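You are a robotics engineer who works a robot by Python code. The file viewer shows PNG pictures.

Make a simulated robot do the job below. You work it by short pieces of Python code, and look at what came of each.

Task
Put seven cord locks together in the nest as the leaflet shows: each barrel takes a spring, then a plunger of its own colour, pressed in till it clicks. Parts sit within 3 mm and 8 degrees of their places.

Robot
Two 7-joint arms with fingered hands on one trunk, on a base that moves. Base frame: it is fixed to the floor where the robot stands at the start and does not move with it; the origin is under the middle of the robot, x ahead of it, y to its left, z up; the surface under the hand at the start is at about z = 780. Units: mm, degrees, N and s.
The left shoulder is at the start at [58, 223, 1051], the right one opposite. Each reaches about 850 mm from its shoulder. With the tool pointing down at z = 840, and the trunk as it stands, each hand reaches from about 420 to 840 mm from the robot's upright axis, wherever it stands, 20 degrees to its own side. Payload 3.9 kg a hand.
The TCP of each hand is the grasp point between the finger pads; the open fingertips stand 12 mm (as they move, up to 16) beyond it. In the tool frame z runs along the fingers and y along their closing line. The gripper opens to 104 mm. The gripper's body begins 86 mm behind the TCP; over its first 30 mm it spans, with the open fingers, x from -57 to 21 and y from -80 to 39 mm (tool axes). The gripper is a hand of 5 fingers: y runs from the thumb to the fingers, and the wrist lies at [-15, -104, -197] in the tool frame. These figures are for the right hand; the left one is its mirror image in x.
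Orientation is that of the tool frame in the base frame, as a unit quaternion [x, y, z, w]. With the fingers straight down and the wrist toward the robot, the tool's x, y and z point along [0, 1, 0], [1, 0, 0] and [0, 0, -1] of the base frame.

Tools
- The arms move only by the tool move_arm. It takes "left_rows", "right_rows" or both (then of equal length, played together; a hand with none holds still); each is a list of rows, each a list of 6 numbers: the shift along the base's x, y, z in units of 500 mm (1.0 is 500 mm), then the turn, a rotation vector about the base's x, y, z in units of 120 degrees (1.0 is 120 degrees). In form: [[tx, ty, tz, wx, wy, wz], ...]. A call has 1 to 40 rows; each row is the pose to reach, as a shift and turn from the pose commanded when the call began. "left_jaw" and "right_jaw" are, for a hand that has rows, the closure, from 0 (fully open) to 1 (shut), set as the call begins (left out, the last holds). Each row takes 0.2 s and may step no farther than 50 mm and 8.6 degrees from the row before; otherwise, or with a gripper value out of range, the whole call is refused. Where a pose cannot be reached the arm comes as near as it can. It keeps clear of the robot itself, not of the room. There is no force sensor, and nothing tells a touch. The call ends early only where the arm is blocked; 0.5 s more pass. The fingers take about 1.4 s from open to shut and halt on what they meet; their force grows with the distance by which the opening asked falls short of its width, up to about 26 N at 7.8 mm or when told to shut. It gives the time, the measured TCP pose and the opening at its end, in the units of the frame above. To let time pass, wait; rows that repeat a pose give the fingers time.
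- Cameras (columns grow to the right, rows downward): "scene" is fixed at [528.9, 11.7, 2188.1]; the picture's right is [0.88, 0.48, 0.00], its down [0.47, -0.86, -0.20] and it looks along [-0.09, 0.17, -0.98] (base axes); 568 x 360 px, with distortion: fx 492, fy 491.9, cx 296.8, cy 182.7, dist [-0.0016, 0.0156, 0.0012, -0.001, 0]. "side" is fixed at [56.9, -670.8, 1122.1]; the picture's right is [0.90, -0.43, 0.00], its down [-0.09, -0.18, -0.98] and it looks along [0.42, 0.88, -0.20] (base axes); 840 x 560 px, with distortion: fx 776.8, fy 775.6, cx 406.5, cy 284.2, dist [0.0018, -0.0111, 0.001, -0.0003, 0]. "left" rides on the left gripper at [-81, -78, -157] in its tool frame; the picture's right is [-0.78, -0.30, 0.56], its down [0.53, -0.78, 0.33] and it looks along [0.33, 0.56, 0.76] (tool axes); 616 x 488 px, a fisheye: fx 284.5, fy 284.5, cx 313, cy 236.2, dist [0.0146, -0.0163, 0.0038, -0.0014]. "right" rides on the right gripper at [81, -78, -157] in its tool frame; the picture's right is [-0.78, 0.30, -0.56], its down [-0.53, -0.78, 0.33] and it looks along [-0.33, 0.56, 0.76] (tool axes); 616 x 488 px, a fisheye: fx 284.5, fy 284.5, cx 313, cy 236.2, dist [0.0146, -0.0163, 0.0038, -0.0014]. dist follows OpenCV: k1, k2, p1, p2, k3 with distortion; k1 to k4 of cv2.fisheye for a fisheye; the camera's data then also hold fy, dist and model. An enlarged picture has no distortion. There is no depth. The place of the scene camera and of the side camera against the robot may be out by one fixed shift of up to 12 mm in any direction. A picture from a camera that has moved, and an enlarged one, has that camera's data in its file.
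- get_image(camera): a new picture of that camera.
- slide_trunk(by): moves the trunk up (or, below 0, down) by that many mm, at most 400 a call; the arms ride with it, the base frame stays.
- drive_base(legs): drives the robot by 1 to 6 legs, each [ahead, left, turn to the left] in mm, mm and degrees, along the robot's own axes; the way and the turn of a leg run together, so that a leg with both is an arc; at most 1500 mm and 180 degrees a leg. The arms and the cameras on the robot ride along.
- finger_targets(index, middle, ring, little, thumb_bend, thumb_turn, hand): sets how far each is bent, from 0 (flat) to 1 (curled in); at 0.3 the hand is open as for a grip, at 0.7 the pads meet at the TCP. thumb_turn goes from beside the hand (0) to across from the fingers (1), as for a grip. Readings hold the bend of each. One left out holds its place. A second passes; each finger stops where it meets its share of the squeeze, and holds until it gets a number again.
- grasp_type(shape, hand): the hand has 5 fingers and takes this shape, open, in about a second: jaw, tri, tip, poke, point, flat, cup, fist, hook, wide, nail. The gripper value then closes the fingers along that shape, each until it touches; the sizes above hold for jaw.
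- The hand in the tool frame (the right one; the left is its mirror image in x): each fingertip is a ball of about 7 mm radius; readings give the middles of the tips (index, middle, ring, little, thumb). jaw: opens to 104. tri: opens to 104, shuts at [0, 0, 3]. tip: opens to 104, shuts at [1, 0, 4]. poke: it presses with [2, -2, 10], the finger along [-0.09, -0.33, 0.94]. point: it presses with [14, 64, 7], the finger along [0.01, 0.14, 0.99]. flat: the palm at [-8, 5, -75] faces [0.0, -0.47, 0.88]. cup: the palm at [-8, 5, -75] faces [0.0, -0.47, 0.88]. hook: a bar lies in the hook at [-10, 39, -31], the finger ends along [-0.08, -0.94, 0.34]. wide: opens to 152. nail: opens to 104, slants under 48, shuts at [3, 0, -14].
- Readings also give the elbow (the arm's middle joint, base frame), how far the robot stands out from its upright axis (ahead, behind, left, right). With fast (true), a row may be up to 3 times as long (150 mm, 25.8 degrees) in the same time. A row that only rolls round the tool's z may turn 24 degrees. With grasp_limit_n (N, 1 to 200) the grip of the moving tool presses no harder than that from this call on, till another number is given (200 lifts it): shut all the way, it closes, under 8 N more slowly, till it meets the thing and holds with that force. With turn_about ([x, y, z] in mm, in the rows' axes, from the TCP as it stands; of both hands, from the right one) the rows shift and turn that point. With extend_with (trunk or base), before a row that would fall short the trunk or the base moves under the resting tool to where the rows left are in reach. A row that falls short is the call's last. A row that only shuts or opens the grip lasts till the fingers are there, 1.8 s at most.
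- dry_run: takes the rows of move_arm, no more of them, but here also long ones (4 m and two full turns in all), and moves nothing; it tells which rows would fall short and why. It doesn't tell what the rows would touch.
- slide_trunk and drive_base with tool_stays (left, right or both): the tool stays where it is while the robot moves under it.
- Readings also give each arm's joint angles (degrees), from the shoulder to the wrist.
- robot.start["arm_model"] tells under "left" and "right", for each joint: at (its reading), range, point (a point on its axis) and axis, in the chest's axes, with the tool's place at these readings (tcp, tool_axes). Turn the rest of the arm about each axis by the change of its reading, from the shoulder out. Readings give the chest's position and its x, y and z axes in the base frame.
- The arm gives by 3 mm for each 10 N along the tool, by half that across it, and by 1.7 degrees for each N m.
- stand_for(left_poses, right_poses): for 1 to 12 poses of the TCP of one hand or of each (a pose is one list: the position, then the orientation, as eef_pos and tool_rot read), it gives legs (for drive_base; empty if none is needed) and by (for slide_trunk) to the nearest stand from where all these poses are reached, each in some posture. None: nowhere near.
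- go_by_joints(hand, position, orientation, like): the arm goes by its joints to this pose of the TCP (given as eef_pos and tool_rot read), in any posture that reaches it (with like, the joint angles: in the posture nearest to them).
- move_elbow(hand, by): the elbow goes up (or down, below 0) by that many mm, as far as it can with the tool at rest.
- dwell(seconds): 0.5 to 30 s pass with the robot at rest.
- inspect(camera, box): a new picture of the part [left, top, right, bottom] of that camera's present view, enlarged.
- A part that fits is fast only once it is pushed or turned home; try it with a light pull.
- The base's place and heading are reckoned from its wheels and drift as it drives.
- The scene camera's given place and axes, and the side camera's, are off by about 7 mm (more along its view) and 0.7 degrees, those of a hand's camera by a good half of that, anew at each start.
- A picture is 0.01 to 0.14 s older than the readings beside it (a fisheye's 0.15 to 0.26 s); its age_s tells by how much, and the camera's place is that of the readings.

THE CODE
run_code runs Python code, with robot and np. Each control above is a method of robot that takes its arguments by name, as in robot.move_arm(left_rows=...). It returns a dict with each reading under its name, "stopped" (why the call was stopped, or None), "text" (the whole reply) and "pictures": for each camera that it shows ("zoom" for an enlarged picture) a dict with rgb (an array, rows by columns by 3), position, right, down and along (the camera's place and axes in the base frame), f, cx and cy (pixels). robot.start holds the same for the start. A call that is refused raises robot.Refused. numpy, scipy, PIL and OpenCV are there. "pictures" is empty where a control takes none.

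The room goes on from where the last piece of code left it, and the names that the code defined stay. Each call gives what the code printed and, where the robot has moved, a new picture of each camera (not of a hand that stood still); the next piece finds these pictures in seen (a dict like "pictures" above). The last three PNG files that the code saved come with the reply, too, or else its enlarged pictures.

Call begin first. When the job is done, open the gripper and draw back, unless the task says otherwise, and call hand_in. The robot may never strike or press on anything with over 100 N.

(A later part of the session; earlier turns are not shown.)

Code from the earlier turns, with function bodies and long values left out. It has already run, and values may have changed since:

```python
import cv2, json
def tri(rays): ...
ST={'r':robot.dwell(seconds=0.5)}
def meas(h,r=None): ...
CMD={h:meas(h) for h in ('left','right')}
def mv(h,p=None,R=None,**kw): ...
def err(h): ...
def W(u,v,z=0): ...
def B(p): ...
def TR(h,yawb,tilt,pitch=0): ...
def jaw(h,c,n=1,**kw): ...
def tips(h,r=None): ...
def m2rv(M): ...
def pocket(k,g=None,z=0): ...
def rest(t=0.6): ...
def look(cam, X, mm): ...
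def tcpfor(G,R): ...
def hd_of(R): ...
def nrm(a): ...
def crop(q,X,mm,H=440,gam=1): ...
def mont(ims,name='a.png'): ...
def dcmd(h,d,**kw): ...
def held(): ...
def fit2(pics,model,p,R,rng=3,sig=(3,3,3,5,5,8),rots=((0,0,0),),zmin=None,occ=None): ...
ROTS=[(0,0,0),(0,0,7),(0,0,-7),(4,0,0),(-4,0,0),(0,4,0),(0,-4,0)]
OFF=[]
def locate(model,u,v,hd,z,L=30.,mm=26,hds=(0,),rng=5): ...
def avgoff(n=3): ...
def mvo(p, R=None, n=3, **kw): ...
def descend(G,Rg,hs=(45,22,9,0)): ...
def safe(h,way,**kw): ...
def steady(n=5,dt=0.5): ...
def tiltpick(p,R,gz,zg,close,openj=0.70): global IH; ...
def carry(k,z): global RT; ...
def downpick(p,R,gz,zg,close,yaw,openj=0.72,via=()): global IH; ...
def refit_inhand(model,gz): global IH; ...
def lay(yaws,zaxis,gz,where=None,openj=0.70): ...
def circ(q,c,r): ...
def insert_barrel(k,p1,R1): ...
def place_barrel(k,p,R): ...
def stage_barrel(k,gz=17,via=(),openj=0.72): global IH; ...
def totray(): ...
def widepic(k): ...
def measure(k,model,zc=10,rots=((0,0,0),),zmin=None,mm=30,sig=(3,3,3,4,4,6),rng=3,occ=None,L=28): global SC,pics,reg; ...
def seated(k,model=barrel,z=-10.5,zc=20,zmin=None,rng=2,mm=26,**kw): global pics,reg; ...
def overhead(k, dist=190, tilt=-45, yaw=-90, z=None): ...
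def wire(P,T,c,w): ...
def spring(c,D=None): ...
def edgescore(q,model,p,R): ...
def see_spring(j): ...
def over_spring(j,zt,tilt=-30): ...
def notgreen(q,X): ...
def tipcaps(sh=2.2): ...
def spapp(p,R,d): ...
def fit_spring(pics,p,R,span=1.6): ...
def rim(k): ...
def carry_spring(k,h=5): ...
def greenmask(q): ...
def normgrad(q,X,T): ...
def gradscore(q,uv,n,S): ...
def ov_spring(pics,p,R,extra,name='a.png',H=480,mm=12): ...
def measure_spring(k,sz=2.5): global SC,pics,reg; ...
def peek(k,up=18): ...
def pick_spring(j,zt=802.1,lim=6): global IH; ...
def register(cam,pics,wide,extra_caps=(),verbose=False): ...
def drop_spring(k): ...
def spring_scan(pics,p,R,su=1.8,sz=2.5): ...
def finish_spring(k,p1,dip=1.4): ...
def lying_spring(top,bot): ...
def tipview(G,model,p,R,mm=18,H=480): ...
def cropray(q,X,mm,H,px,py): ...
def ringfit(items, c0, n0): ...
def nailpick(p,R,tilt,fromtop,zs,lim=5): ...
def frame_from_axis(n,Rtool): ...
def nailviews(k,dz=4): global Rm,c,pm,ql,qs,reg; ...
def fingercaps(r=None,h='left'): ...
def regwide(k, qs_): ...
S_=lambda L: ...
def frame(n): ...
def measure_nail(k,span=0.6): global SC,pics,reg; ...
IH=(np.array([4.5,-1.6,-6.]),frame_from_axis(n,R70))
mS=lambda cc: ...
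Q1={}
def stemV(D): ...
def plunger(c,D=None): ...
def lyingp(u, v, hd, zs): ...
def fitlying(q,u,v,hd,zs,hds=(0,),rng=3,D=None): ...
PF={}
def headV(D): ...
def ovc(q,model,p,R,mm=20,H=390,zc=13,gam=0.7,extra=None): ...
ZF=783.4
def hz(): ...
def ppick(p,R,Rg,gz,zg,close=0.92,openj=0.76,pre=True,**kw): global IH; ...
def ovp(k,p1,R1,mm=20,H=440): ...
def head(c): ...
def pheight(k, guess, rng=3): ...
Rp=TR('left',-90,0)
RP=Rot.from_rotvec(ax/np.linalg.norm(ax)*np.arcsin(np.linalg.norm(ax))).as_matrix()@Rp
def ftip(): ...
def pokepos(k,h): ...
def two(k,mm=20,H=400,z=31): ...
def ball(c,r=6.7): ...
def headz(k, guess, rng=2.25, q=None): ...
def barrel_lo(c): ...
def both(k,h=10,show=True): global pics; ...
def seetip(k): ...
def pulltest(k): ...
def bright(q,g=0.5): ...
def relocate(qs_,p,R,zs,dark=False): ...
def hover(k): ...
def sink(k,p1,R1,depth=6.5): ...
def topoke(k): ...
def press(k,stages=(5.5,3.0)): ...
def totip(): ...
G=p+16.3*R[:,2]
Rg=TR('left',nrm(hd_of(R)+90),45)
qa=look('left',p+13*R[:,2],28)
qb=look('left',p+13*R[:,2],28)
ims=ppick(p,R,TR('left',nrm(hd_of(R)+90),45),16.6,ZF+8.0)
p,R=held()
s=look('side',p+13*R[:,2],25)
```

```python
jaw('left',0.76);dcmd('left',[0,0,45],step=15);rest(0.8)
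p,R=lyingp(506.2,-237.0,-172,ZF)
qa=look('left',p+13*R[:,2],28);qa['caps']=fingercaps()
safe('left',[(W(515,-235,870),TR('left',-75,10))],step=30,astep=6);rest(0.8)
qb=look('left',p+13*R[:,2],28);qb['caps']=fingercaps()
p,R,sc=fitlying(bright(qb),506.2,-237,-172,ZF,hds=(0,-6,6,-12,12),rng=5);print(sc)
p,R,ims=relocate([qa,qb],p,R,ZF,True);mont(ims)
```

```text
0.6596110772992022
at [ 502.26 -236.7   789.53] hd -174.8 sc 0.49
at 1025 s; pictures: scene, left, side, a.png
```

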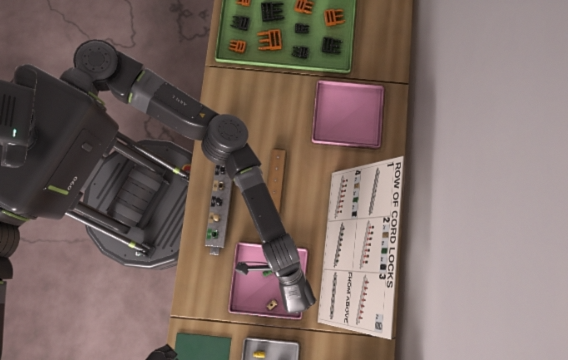

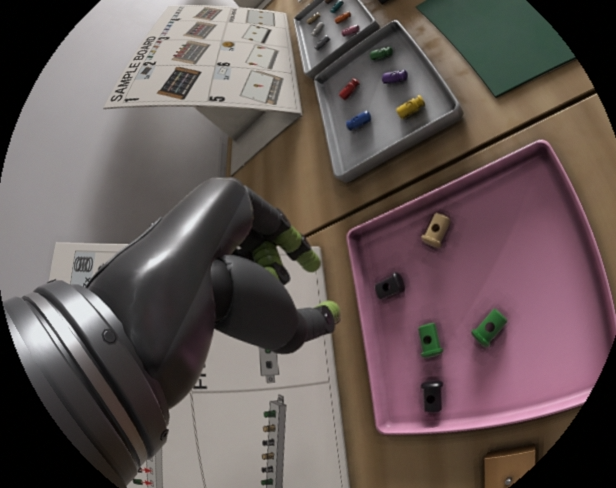

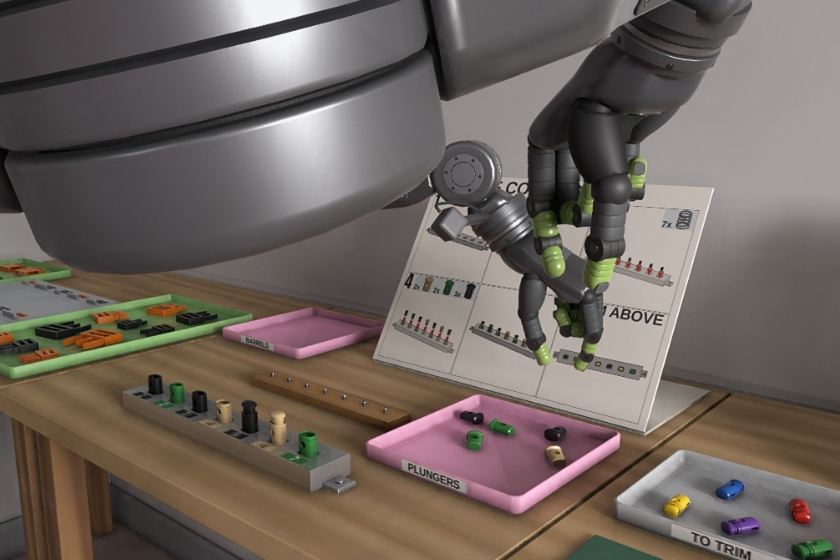

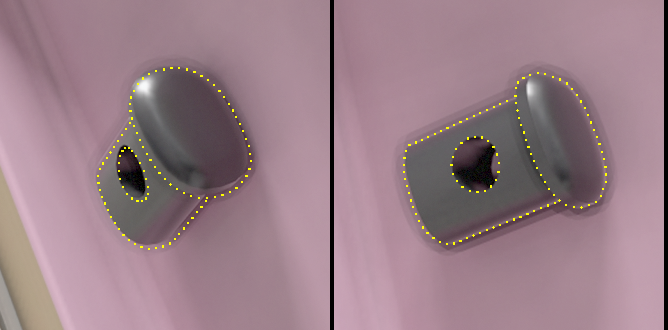

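```python
def ppick(p,R,Rg,gz,zg,lim=7,openj=0.78,pre=True):
    global IH
    G=p+gz*R[:,2];G[2]=zg;jaw('left',openj,grasp_limit_n=200)
    if pre: safe('left',[(tcpfor(G+[0,0,55],Rg),Rg)],step=40,astep=7)
    descend(G+[0,0,3],Rg,hs=(28,15,6,0));Pg=tcpfor(G,Rg)
    e=np.mean(OFF,0);mv('left',np.r_[(Pg+e)[:2],Pg[2]-1.3],Rg,step=1.5);rest(0.5);ims=[hz()];print('down',B(meas('left')[0]-Pg),B(err('left')[0]))
    r=jaw('left',1.0,grasp_limit_n=lim);r=rest(0.6);ims.append(hz());print('closed',r['left_width'],*tips('left'),B(err('left')[0]))
    Pg=Pg+[0,0,1.5];IH=(Rg.T@(p-Pg),Rg.T@R);IH=(IH[0]-np.array([0,(IH[0]+gz*IH[1][:,2])[1]+0.3,0]),IH[1])
    dcmd('left',[0,0,5],step=1.7);dcmd('left',[0,0,10],step=5);r=rest(1.5);print('lifted',r['left_width'],*tips('left'));ims.append(hz())
    p,R=held();s=look('side',p+13*R[:,2],25);return [(255*(i/255.)**0.7).astype(np.uint8) for i in ims]+[crop(s,p+13*R[:,2],25,300,0.7)]
mont(ppick(p,R,TR('left',nrm(hd_of(R)+90),45),16.2,ZF+7.7))
```

```text
at grip [-0.18  0.37  1.12] offs [[0.9, -1.8, -0.7], [1.6, -2.6, -1.3], [-0.0, -1.6, 0.7], [1.0, -2.3, -1.6]] [69.9, 7.5, -81.0, 67.0, 18.7, -47.3, 1.8] elbow z 981.6
down [-0.35 -1.29  0.82] [-1.2   0.77  2.12]
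closed 7.5 [-1.1 11.2  5.4] [  0.  -14.    3.1] [-1.36  0.4   3.72]
lifted 8.5 [-1.1 11.2  5.4] [ -0.1 -13.8   3.3]
at 1038 s; pictures: scene, left, side, a.png
```

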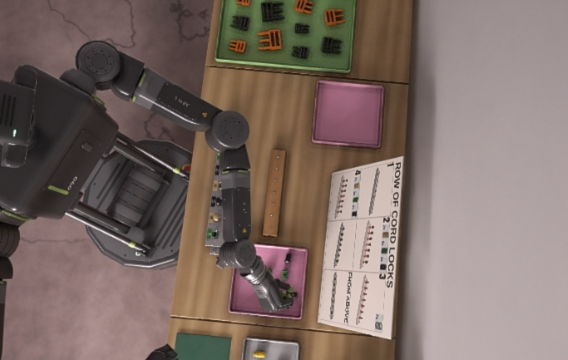

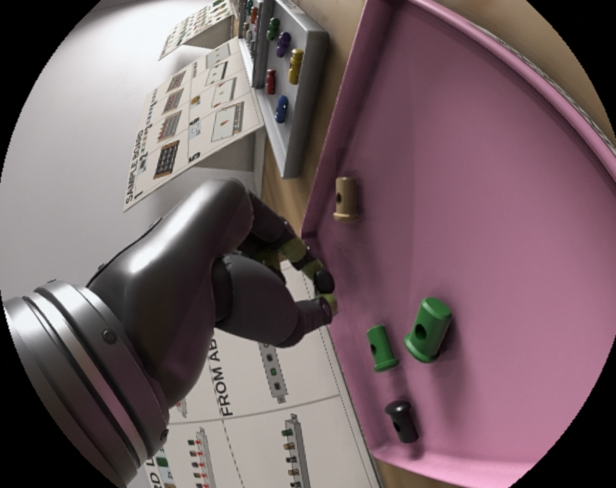

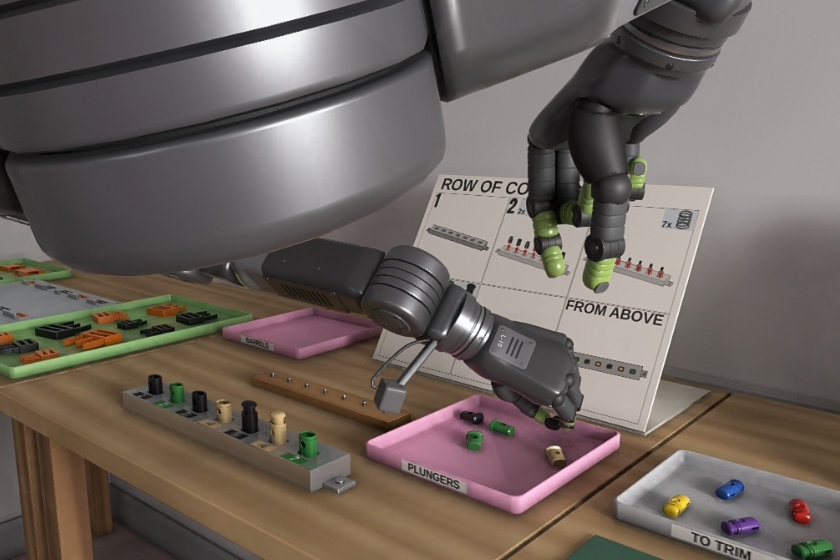

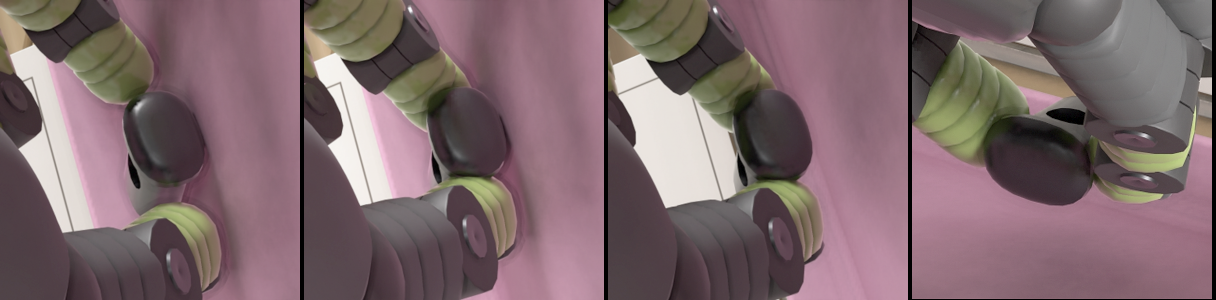

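```python
dcmd('left',[0,0,60],step=15);safe('left',[(W(430,-150,885),TR('left',-85,15))],step=30,astep=6)
print(ST['r']['left_width'],*tips('left'));a,b=tips('left');assert a[1]-b[1]>22.5
p1,R1=hover(3)
```

```text
8.6 [-1.1 11.2  5.4] [ -2.1 -13.7   3.1]
sc 0.58 reg [-0.1 -0.3 -0.6] 50 inhand d [ 0.5 -1.1 -0.2] [5.4 1.5 1.8] w 10.0 err [-1.8  1.   1.9]
  bottom-pocket (u,v,z) [-0.23  0.59 35.48] rot about u,v,z [ 3.21 -1.55 -4.94]
sc 0.64 reg [-0.4  0.5 -0.5] 74 inhand d [ 0.1  0.1 -0.4] [-1.8  0.3  0.5] w 10.0 err [-1.5  0.7  1. ]
  bottom-pocket (u,v,z) [ 0.34 -0.15 21.83] rot about u,v,z [-1.57 -0.41  0.95]
[-1.94 -0.94  4.45]
at 1047 s; pictures: scene, left, side, a.png
```

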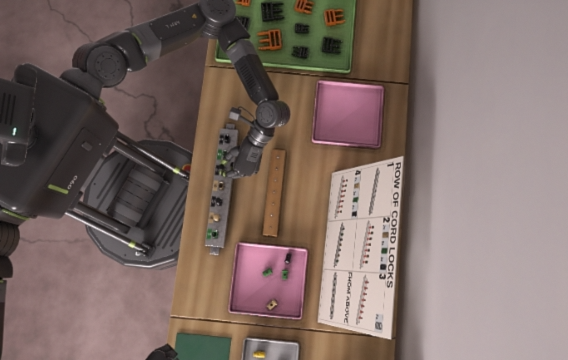

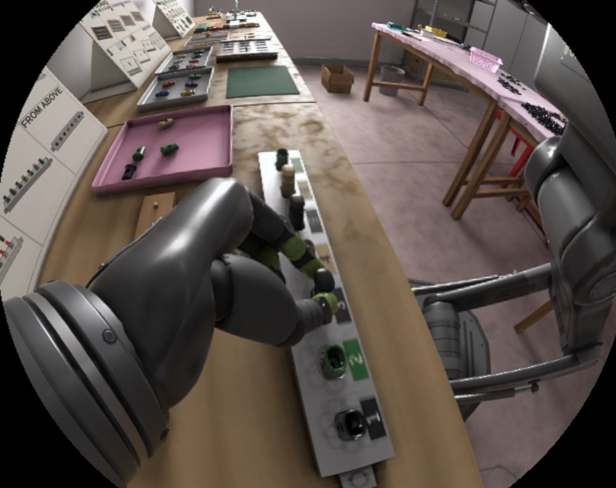

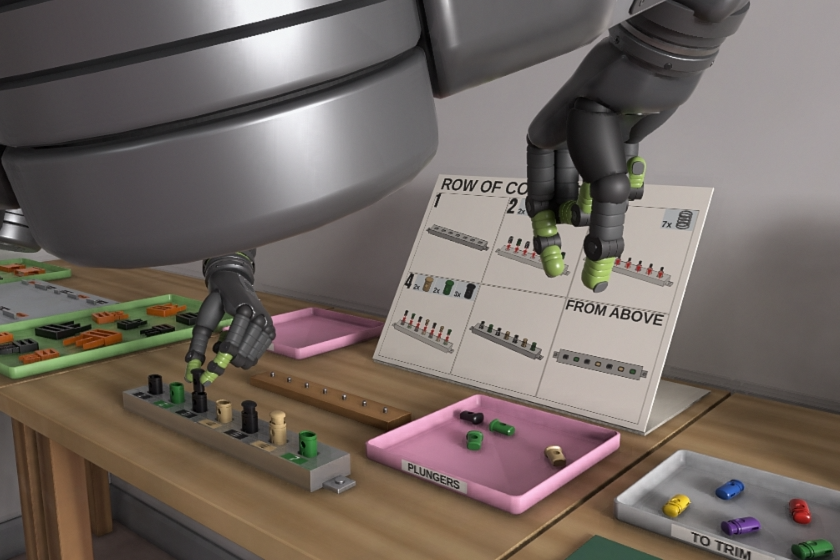

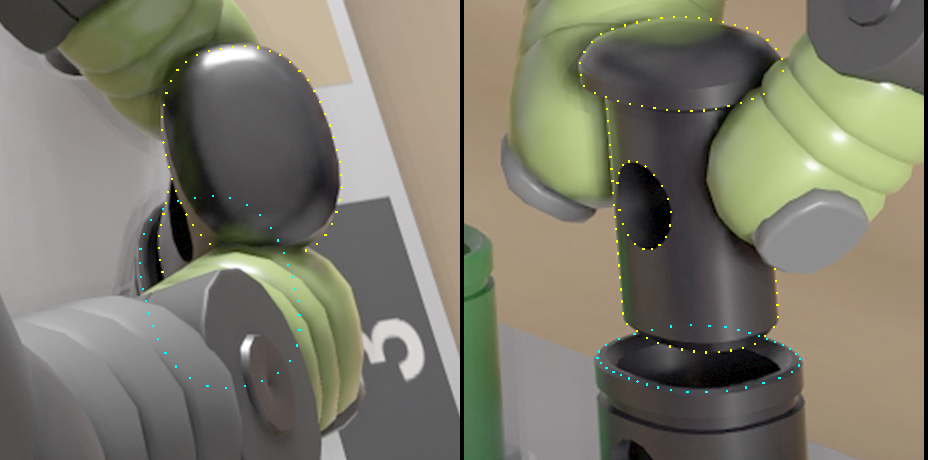

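```python
sink(3,p1,R1)
```

```text
sc 0.63 reg [-0.4 -0.8  0.7] 89 inhand d [-0.1 -0.7  0.4] [ 0.7  1.1 -1.2] w 5.1 err [-1.8  0.6  0.4]
  bottom-pocket (u,v,z) [-0.6   0.35 12.32] rot about u,v,z [ 0.58 -1.17  0.75]
rests: head above rim 10.82 sc 0.77 [-0.33  0.09]
at 1055 s; pictures: scene, left, side, a.png
```

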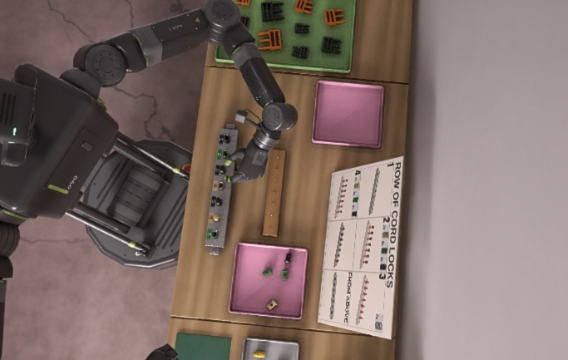

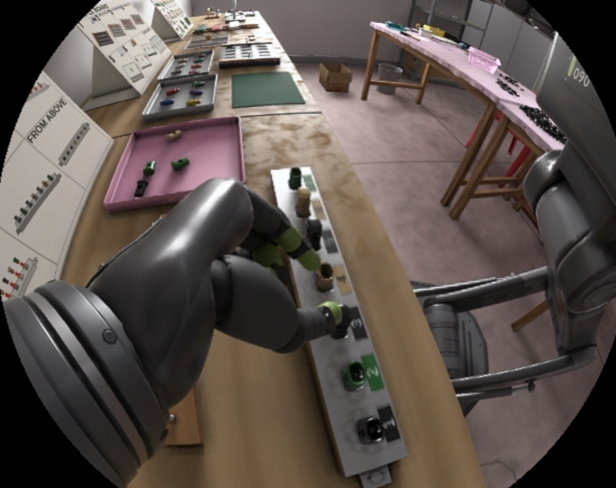

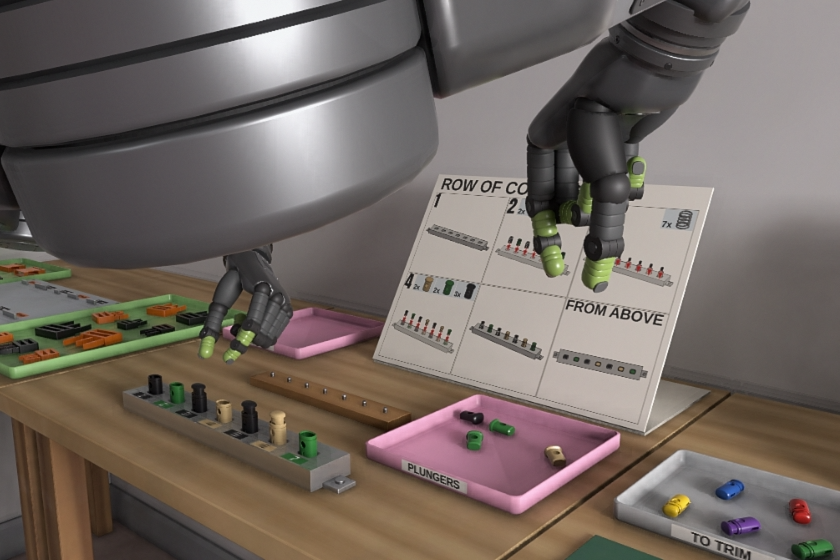

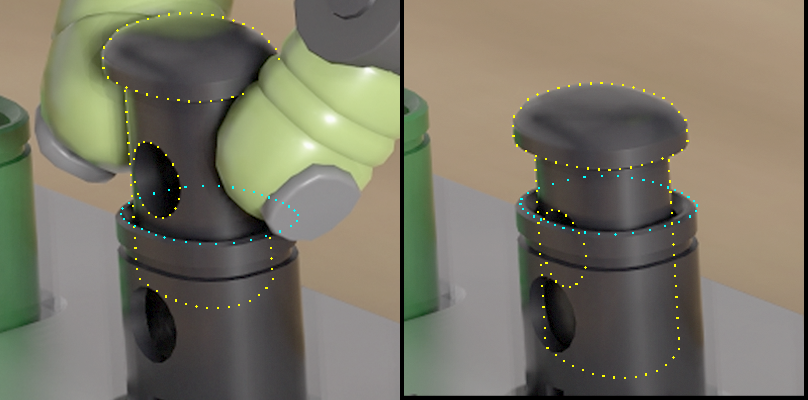

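```python
def press(k,stages=(5.5,2.5)):
    topoke(k);a=CMD['left'][0]
    safe('left',[(np.r_[a[:2],max(a[2],pokepos(k,35)[2])],None),(pokepos(k,35),RP),(pokepos(k,17)+W(1.4,0,-1),RP)],step=15)
    h0=headz(k,11.2,0.75)[0]
    for it in range(4):
        e,sc,im=seetip(k);assert sc>0.25 and np.hypot(*e[:2])<7 and e[2]>19
        if np.hypot(e[0],e[1]-0.5)<0.9: break
        dcmd('left',W(-e[0],-e[1]+0.5,0)*(1 if it==0 else 0.7))
    dcmd('left',[0,0,-(e[2]-6.7-11.0)],step=2);tot=0;ims=[]
    for d in stages:
        dcmd('left',W(0,0.22*d,-d),step=1.5);ST['r']=r=robot.dwell(seconds=0.5);tot+=d;q=look('side',pocket(k,z=22),22);e=B(err('left')[0])
        print(' past touch %.1f'%tot,'err',e.round(1),r['left_fingertips'][0]);ims.append(crop(q,pocket(k,z=25),18,300,0.6))
        if abs(r['left_fingertips'][0][1])>6 or e[2]>9.5: break
    dcmd('left',W(0,-0.22*tot,tot),step=2.5);dcmd('left',[0,0,4],step=2.5);dcmd('left',[0,0,22],step=10);rest(0.8)
    print(' before %.2f after %.2f'%(h0,headz(k,11.2,0.75)[0]))
    h,im2=both(k,11.5,show=False);return ims+[cv2.resize(i,(300,300)) for i in im2]
mont(press(3))
```

```text
tip [-1.2 -1.1 24.5] sc 0.48 reading [-0.8 -0.5 24.7] [-2.3, -0.5, 3.3]
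 tip [ 0.6 -0.6 24.1] sc 0.46 reading [ 0.5  0.6 24.2] [-2.3, -0.5, 3.3]
 tip [-0.2  1.9 24.7] sc 0.36 reading [ 0.4  2.1 24.5] [-2.3, -0.5, 3.3]
 tip [-0.3  1.8 24.7] sc 0.35 reading [ 0.4  2.1 24.5] [-2.3, -0.5, 3.3]
 past touch 5.5 err [-0.6 -0.2  5.4] [-2.2, 0.0, 2.8]
 past touch 8.0 err [-0.6  0.2  7.2] [-1.8, -0.2, 2.6]
 before 10.83 after 11.72
lock 3 barrel foot [ -0.02  -0.06 -10.54] rot [-1.1  0.2  1.5] sc 0.60 | head above rim 11.72 [ 0.04 -0.1 ] rel rot [-0.2 -0.1 -1.2] sc 0.59
at 1074 s; pictures: scene, left, side, a.png
```

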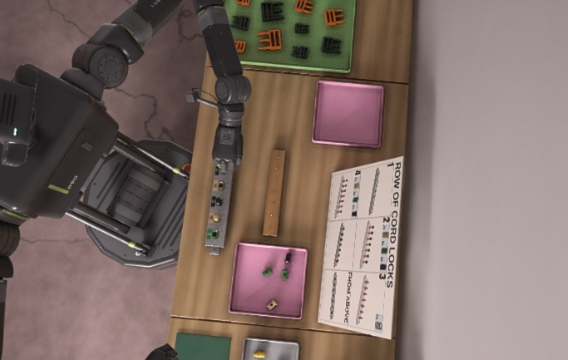

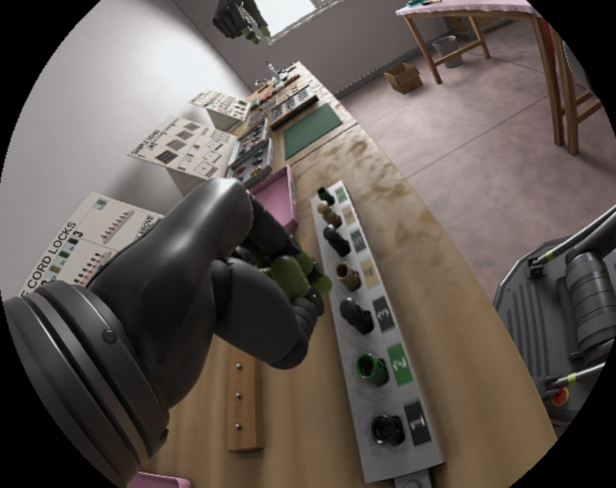

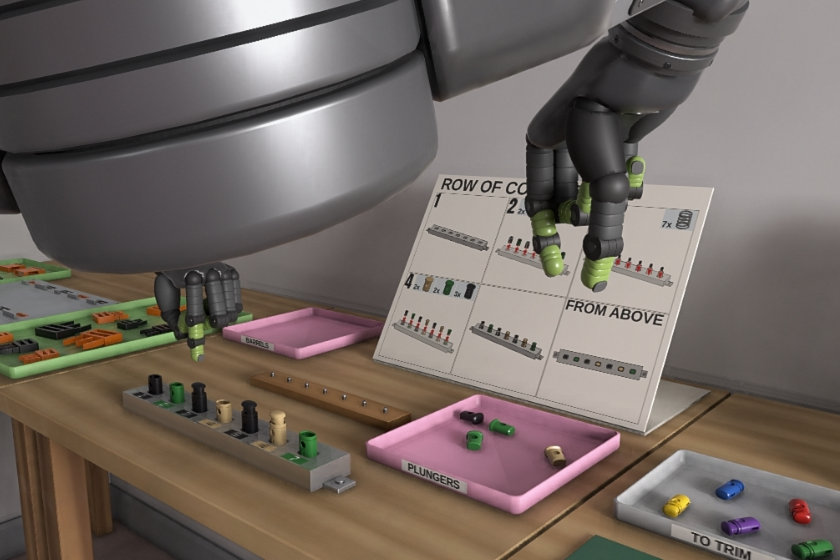

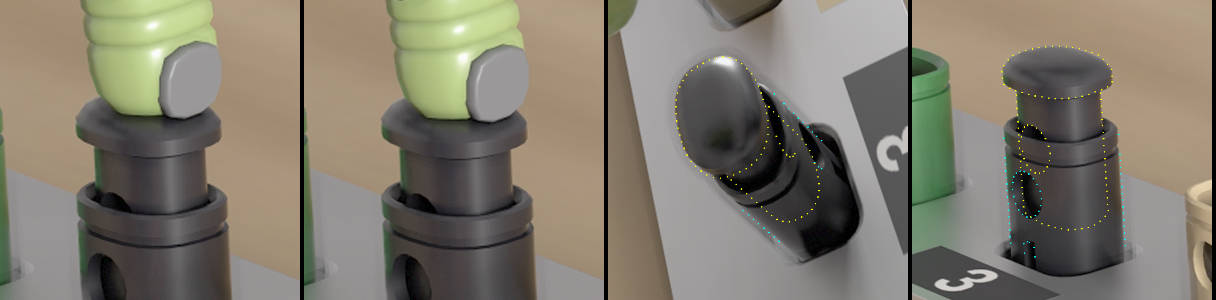

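```python
totip()
def downlook(n,yawoff,dark=False,via=(W(400,-120,895),)):
    p,R=PF[n];G=p+15*R[:,2];G[2]=ZF+8.6;Rg=TR('left',nrm(hd_of(R)+yawoff),0)
    safe('left',[(v,TR('left',-70,0)) for v in via]+[(tcpfor(G+[0,0,75],Rg),Rg)],step=40,astep=7);rest(0.8)
    qb=look('left',p+13*R[:,2],28);qb['caps']=fingercaps()
    p,R,ims=relocate([Q1[n],qb],p,R,ZF,dark);PF[n]=(p,R);return p,R,ims
p,R,im0=downlook('E',-90)
ims=ppick(p,R,TR('left',nrm(hd_of(R)-90),0),15,ZF+8.5);mont([cv2.resize(im0[1],(300,300))]+ims)
```

```text
at [ 428.64 -182.42  788.69] hd 33.8 sc 0.57
at grip [-1.08 -0.62 -0.2 ] offs [[1.0, -1.0, -0.8], [-0.3, -0.5, -3.2], [0.7, -1.9, -1.3], [1.5, -0.5, -1.6]] [66.5, 16.9, -68.1, 79.1, 45.7, -62.0, 25.1] elbow z 973.1
down [-0.22 -0.88  1.4 ] [-0.91  0.09  2.7 ]
closed 9.3 [-0.6 11.8  4.2] [  0.1 -12.1   3.5] [-0.42  1.51  2.5 ]
lifted 9.0 [-0.6 13.6  4.4] [ -0.1 -11.9   3.3]
at 1094 s; pictures: scene, left, side, a.png
```

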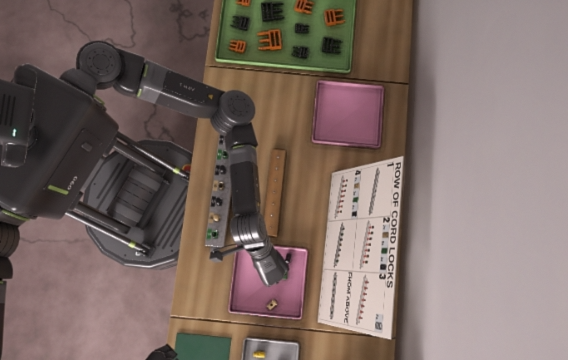

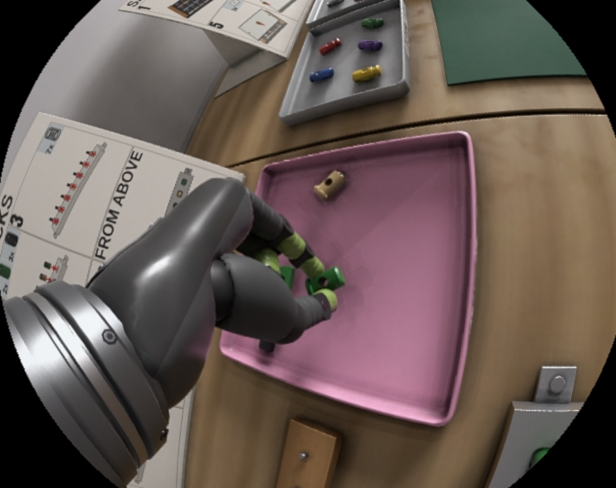

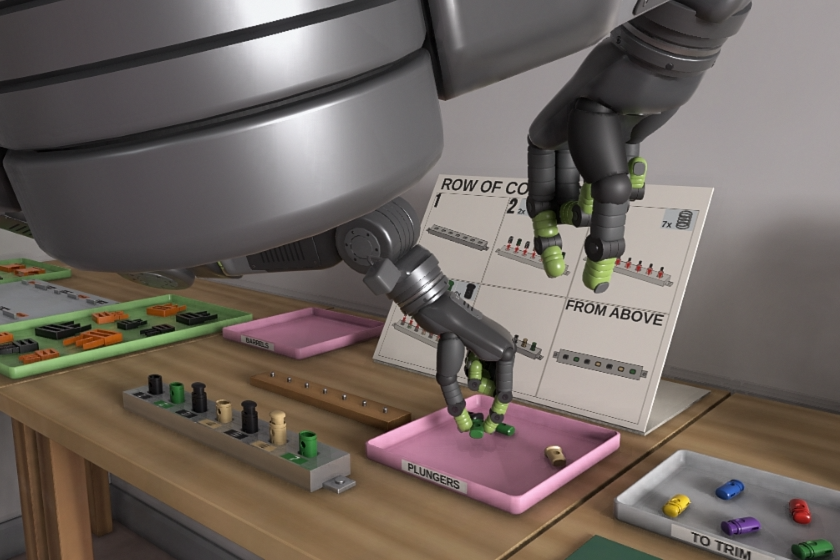

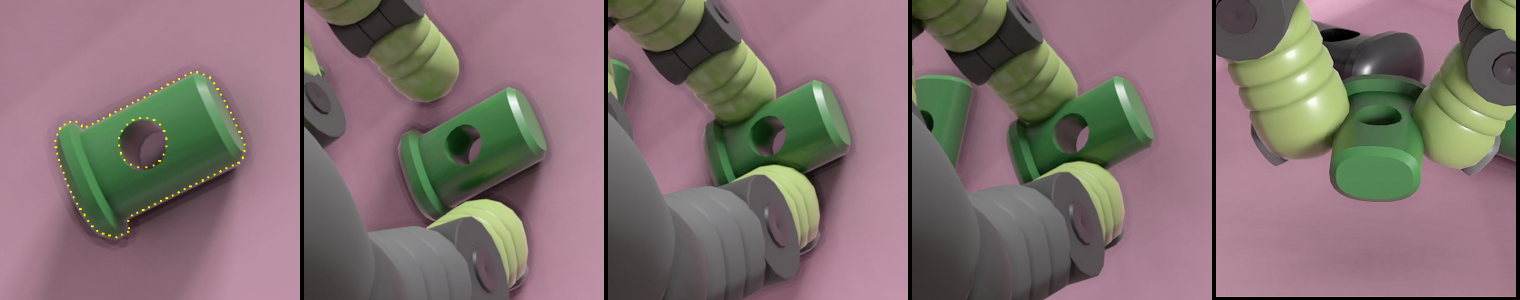

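```python
def refitp(gz,dark=False):
    global IH
    rest(0.5);p,R=held();q=look('left',p+13*R[:,2],25);q['caps']=fingercaps();q=bright(q) if dark else q
    p1,R1,sc,_=fit2([q],plunger,p,R,rots=ROTS,sig=(1,1,0.7,5,5,5));pm,Rm=meas('left');old=IH;IH=(Rm.T@(p1-pm),Rm.T@R1)
    print('in hand sc %.2f grip pt'%sc,IH[0]+gz*IH[1][:,2],m2rv(IH[1]@old[1].T),*tips('left'));assert sc>0.35;return ovc(q,plunger,p1,R1,mm=22,H=300,gam=1 if dark else .7)
dcmd('left',[0,0,70],step=15)
im=refitp(15)
r=robot.move_elbow(hand='left',by=70);ST['r']=r;print(r['left_joint angles'],r['left_elbow'],r['stopped'],B(err('left')[0]))
safe('left',[(W(440,60,880),TR('left',-40,0)),(W(460,230,870),TR('left',-10,0))],step=30,astep=5)
im2=refitp(15);mont([im,im2])
```

```text
in hand sc 0.85 grip pt [-1.05  1.29  7.39] [-0.32 -0.62  1.94] [-0.6 13.6  4.4] [ -0.1 -11.9   3.3]
[87.5, 20.8, -86.0, 83.3, 62.6, -58.6, 34.8] [228.0, 332.0, 1076.1] None [-0.18  1.3   1.6 ]
in hand sc 0.82 grip pt [-1.01  1.44  7.57] [-0.54 -0.16  0.51] [-0.6 13.6  4.4] [ -0.1 -11.9   3.3]
at 1101 s; pictures: scene, left, side, a.png
```

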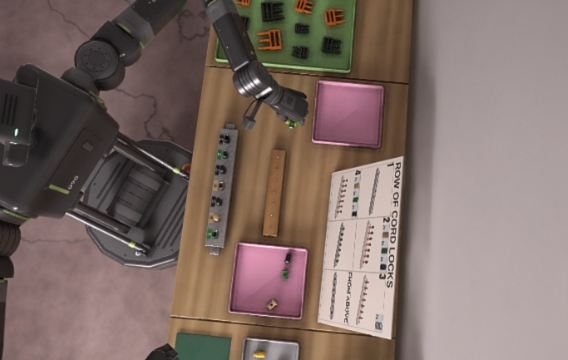

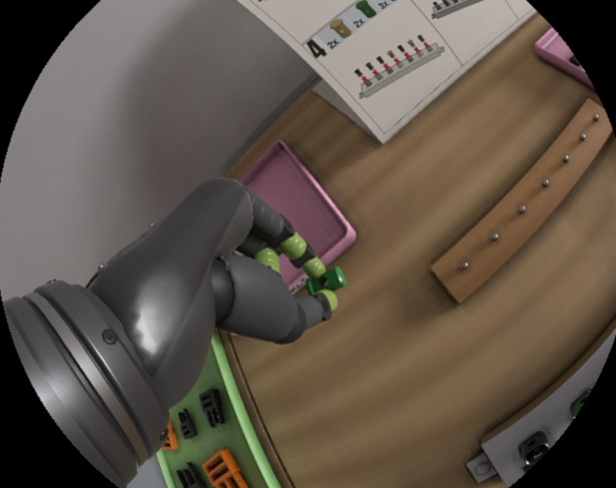

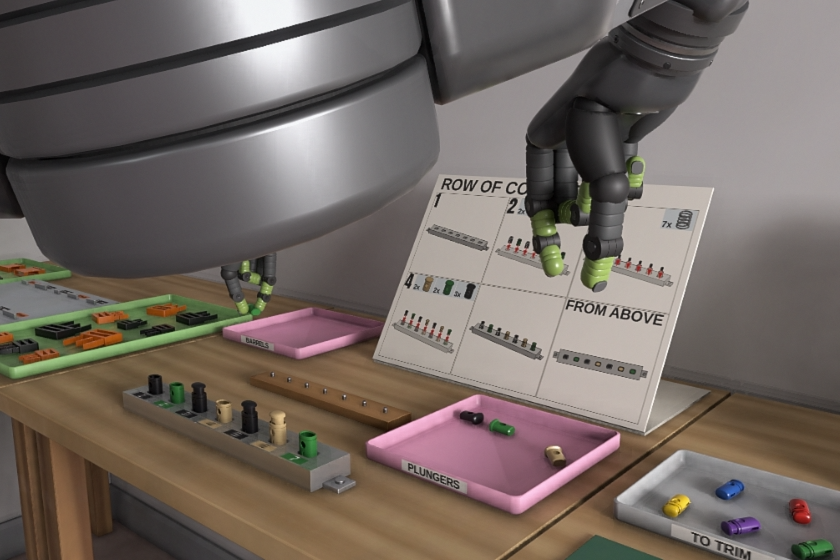

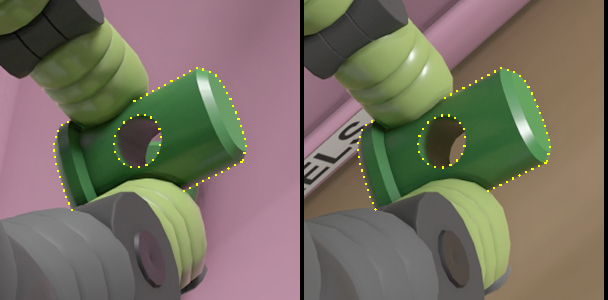

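```python
def restage(yaws,dark=False):
    c,hd=lay(yaws,786.4,15,openj=0.76)
    way=[(W(500,265,860),TR('left',-20,0))] if yaws[0]>0 else []
    safe('left',way+[(W(500,235,850),TR('left',-100,10))],step=45,astep=8);rest()
    qa=look('left',W(c[0],c[1],786),28);qa['caps']=fingercaps()
    p,R,sc=fitlying(bright(qa) if dark else qa,c[0],c[1],hd,780.0,hds=(0,-5,5,-10,10),rng=5);print(B(p+13.15*R[:,2]),hd_of(R),sc);assert sc>0.35
    G=p+16.2*R[:,2];G[2]=788;Rg=TR('left',nrm(hd_of(R)+90),45);safe('left',[(tcpfor(G+[0,0,60],Rg),Rg)],step=35,astep=6);rest(0.6)
    qb=look('left',p+13*R[:,2],28);qb['caps']=fingercaps()
    return relocate([qa,qb],p,R,780.0,dark)
p,R,ims=restage((76,70,62,55));mont(ims)
```

```text
laid yaw 76 [-1.48  0.33  2.23] offs [[0.3, 0.9, -1.4], [0.2, -0.6, -0.5], [1.7, -0.1, -3.2]] [76.6, 57.4, -87.5, 99.0, 55.0, -108.0, 140.3]
[470.99 252.29 785.98] 167.05548704033018 0.6965438908306212
at [470.93 252.32 786.13] hd 167.0 sc 0.49
at 1120 s; pictures: scene, left, side, a.png
```

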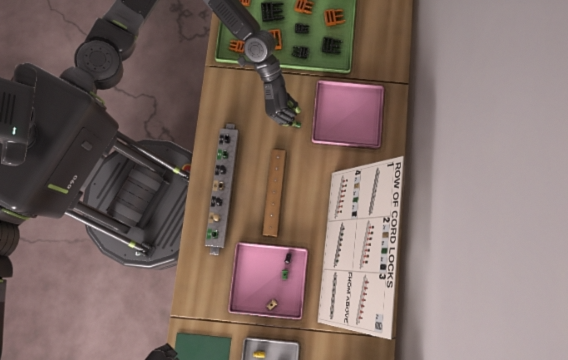

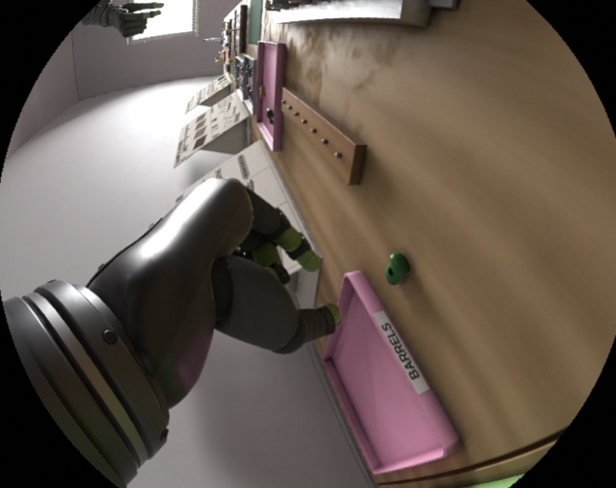

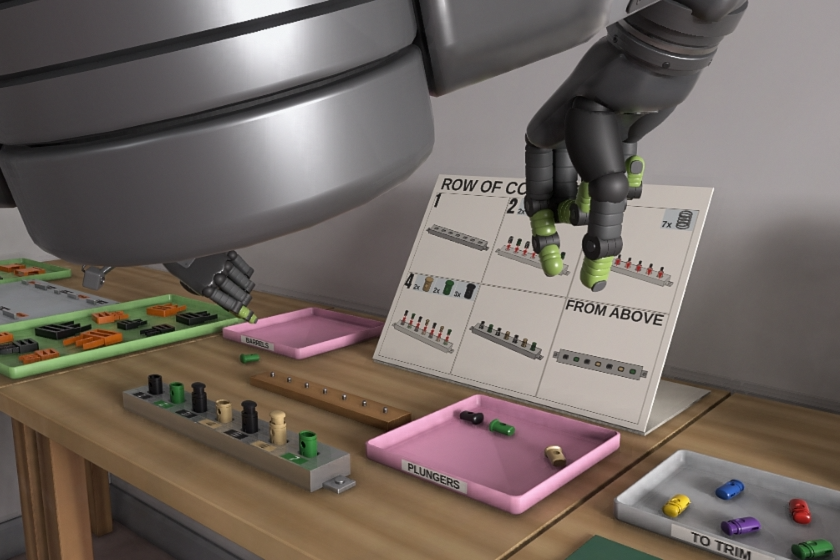

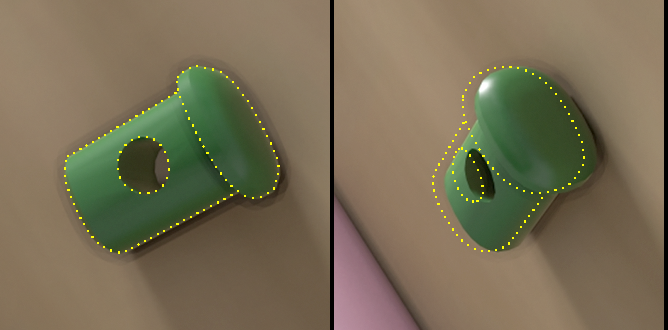

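```python
def multiview(p,R,zs,dark=False,poses=((45,45),(30,50),(15,55),(0,50),(20,40))):
    G=p+16.2*R[:,2];G[2]=zs+8;rays=[];hds=[];c0=p+13.15*R[:,2]
    for t,h in poses:
        Rg=TR('left',nrm(hd_of(R)+90),t);safe('left',[(tcpfor(G+[0,0,h],Rg),Rg)],step=30,astep=7);rest(0.5)
        q=look('left',c0,28);q['caps']=fingercaps();q=bright(q) if dark else q
        p1,R1,sc=fitlying(q,*B(c0)[:2],hd_of(R),zs,hds=(0,-3,3),rng=4);c=p1+13.15*R1[:,2];d=c-q['position'];print(' ',t,B(c).round(1),'%.1f %.2f'%(hd_of(R1),sc))
        if sc>0.35: rays.append((q['position'],d/np.linalg.norm(d)));hds.append(hd_of(R1))
    X,e=tri(rays);print('tri',B(X),e);return rays,hds
rays,hds=multiview(p,R,780.0)
```

```text
45 [470.2 252.  786. ] 166.9 0.78
  30 [470.1 253.3 786. ] 166.7 0.81
  15 [470.8 252.9 786. ] 166.7 0.83
  0 [470.4 253.4 786. ] 166.8 0.83
  20 [469.2 254.4 786. ] 166.9 0.75
tri [470.24 253.06 785.75] [1.05, 0.09, 0.61, 0.28, 1.1]
at 1129 s; pictures: scene, left, side, 2149_zoom.png, 2153_zoom.png, 2157_zoom.png
```

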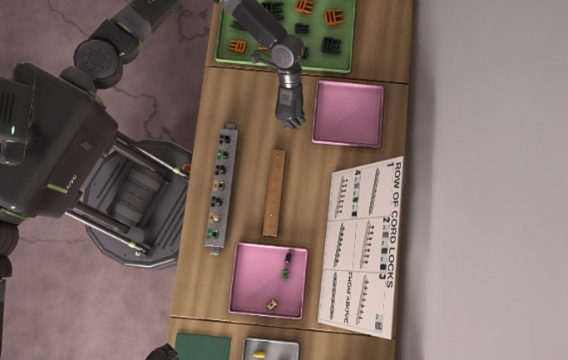

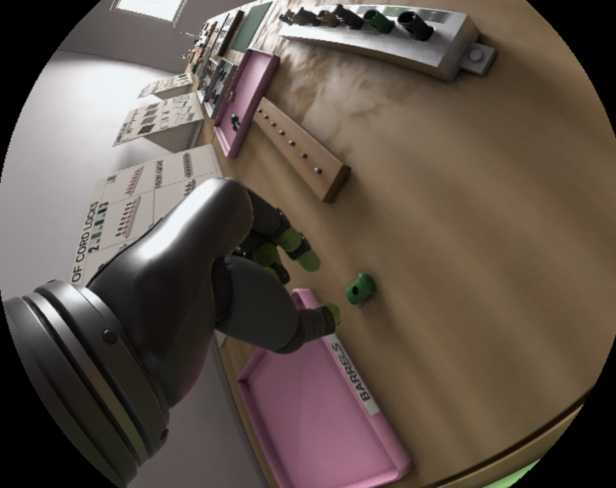

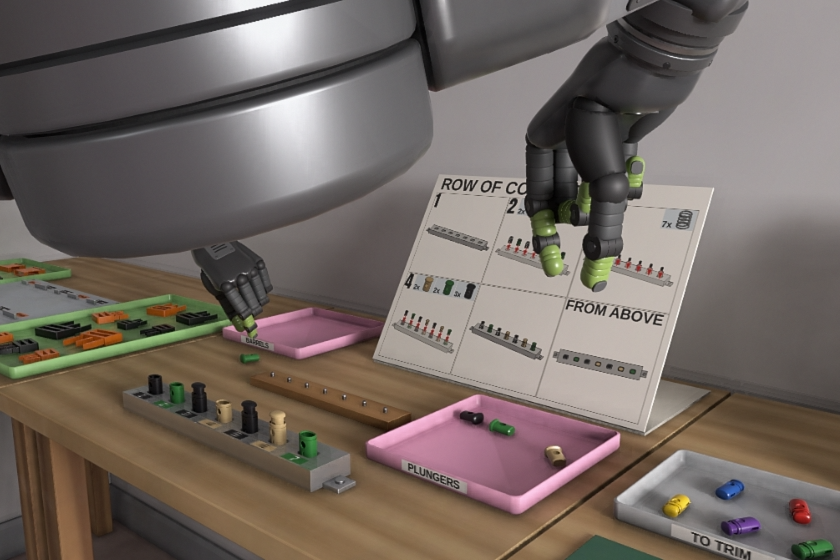

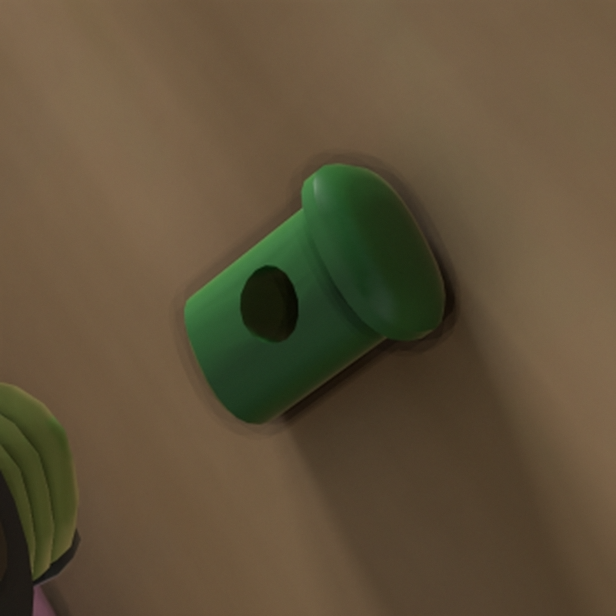

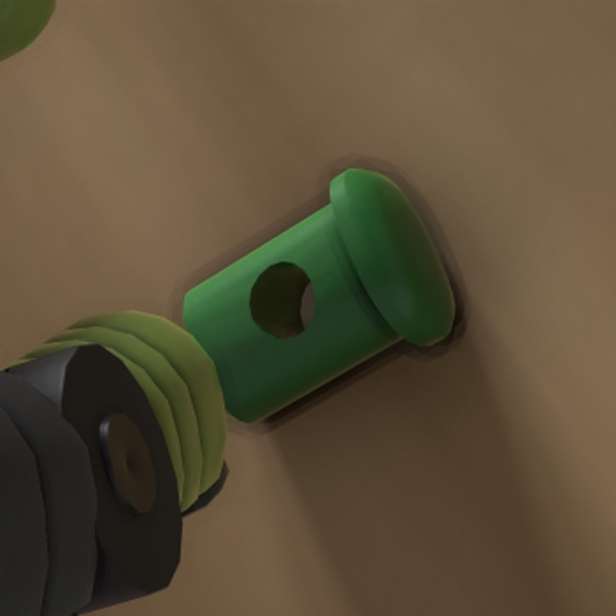

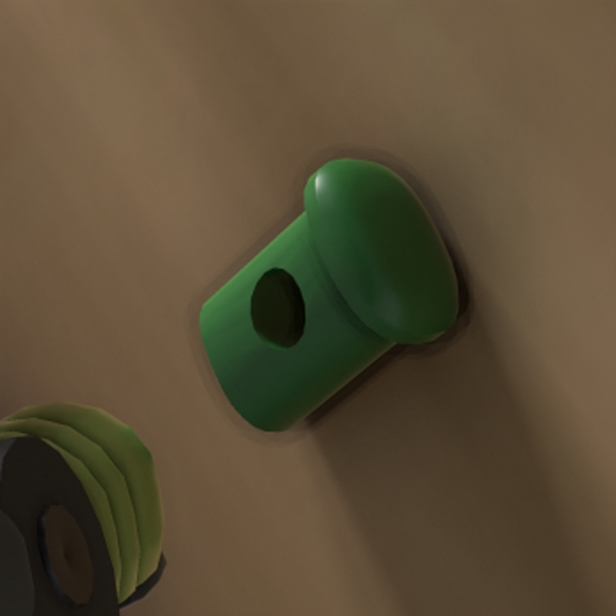

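```python
p,R=lyingp(470.3,253.1,166.8,780.0)
mont(ppick(p,R,TR('left',nrm(hd_of(R)+90),45),16.2,780+7.7))
```

```text
at grip [-0.82 -1.91 -0.08] offs [[-0.3, -2.4, -1.4], [-0.2, -1.2, -0.6], [0.9, -1.7, -3.0], [1.0, 0.1, -1.6]] [68.1, 89.2, -96.5, 105.7, 154.4, -14.6, -143.4] elbow z 1105.9
down [ 0.3  -0.32  0.92] [-0.06  0.98  2.22]
closed 8.9 [-1.7 12.2  3.8] [ -0.4 -13.    3.4] [-3.39 -0.21  1.72]
lifted 8.1 [-1.  12.3  5.2] [  0.5 -14.2   2.1]
at 1142 s; pictures: scene, left, side, a.png
```

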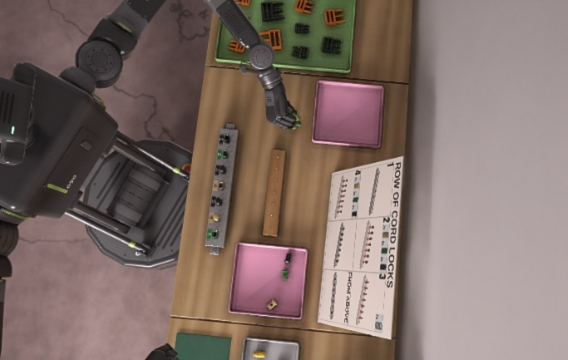

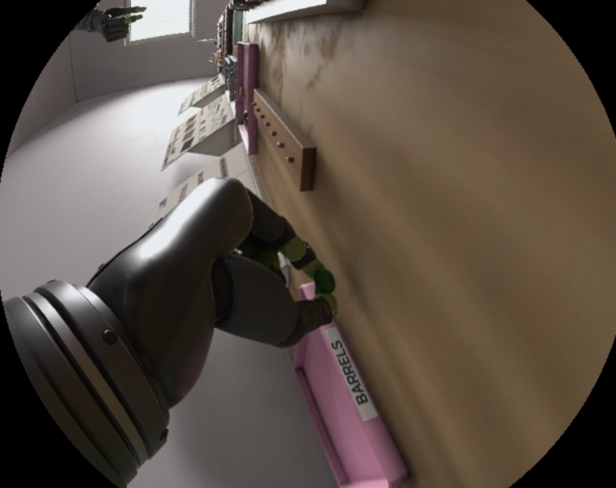

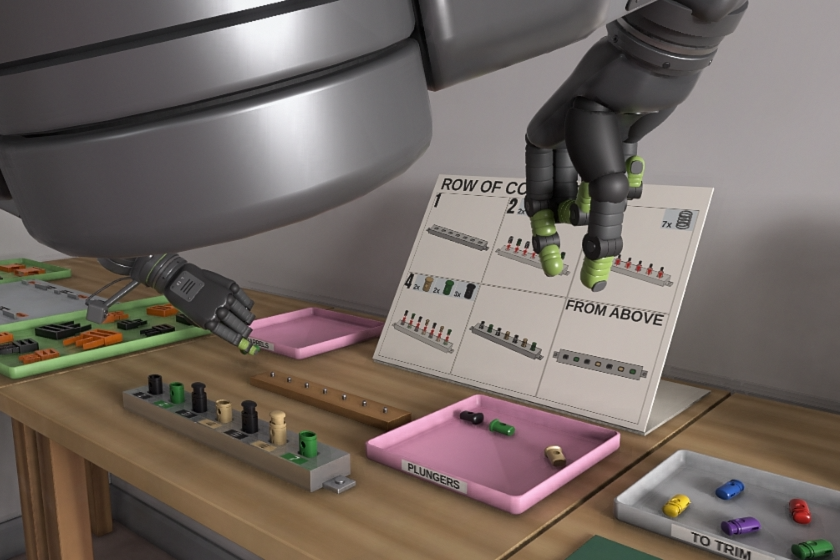

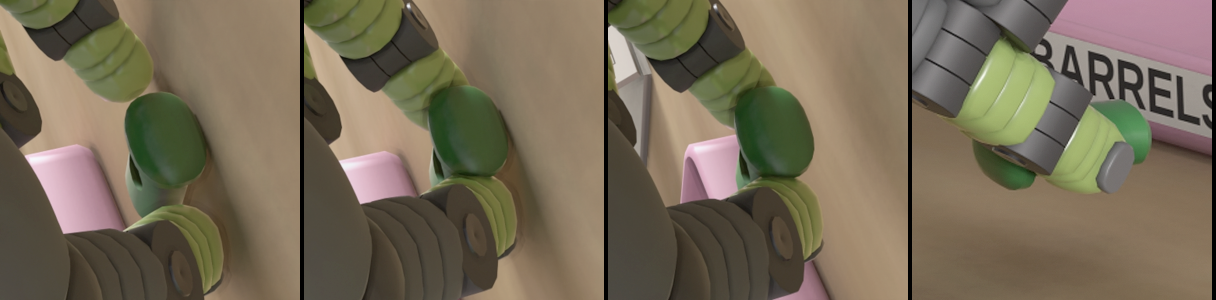

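```python
dcmd('left',[0,0,60],step=15);safe('left',[(W(400,130,890),TR('left',-95,5))],step=30,astep=6)
a,b=tips('left');print(a,b);assert a[1]-b[1]>22.5
p1,R1=hover(7)
```

```text
[-1.  12.3  5.2] [  0.5 -14.2   2.1]
sc 0.70 reg [ 0.8 -0.9 -0.3] 79 inhand d [ 0.7 -1.1 -0.1] [4.7 1.7 1.6] w 8.0 err [-1.3  0.8  1.6]
  bottom-pocket (u,v,z) [ 0.37  0.38 34.88] rot about u,v,z [ 2.52 -1.91 -4.49]
sc 0.66 reg [-0.5 -0.8 -1.3] 77 inhand d [0.1 0.  0.6] [-0.4  0.   0.3] w 8.0 err [-1.   0.7  2.4]
  bottom-pocket (u,v,z) [-0.43 -0.12 22.77] rot about u,v,z [-0.39  0.1   0.54]
[-1.77 -0.84  5.72]
at 1151 s; pictures: scene, left, side, a.png
```

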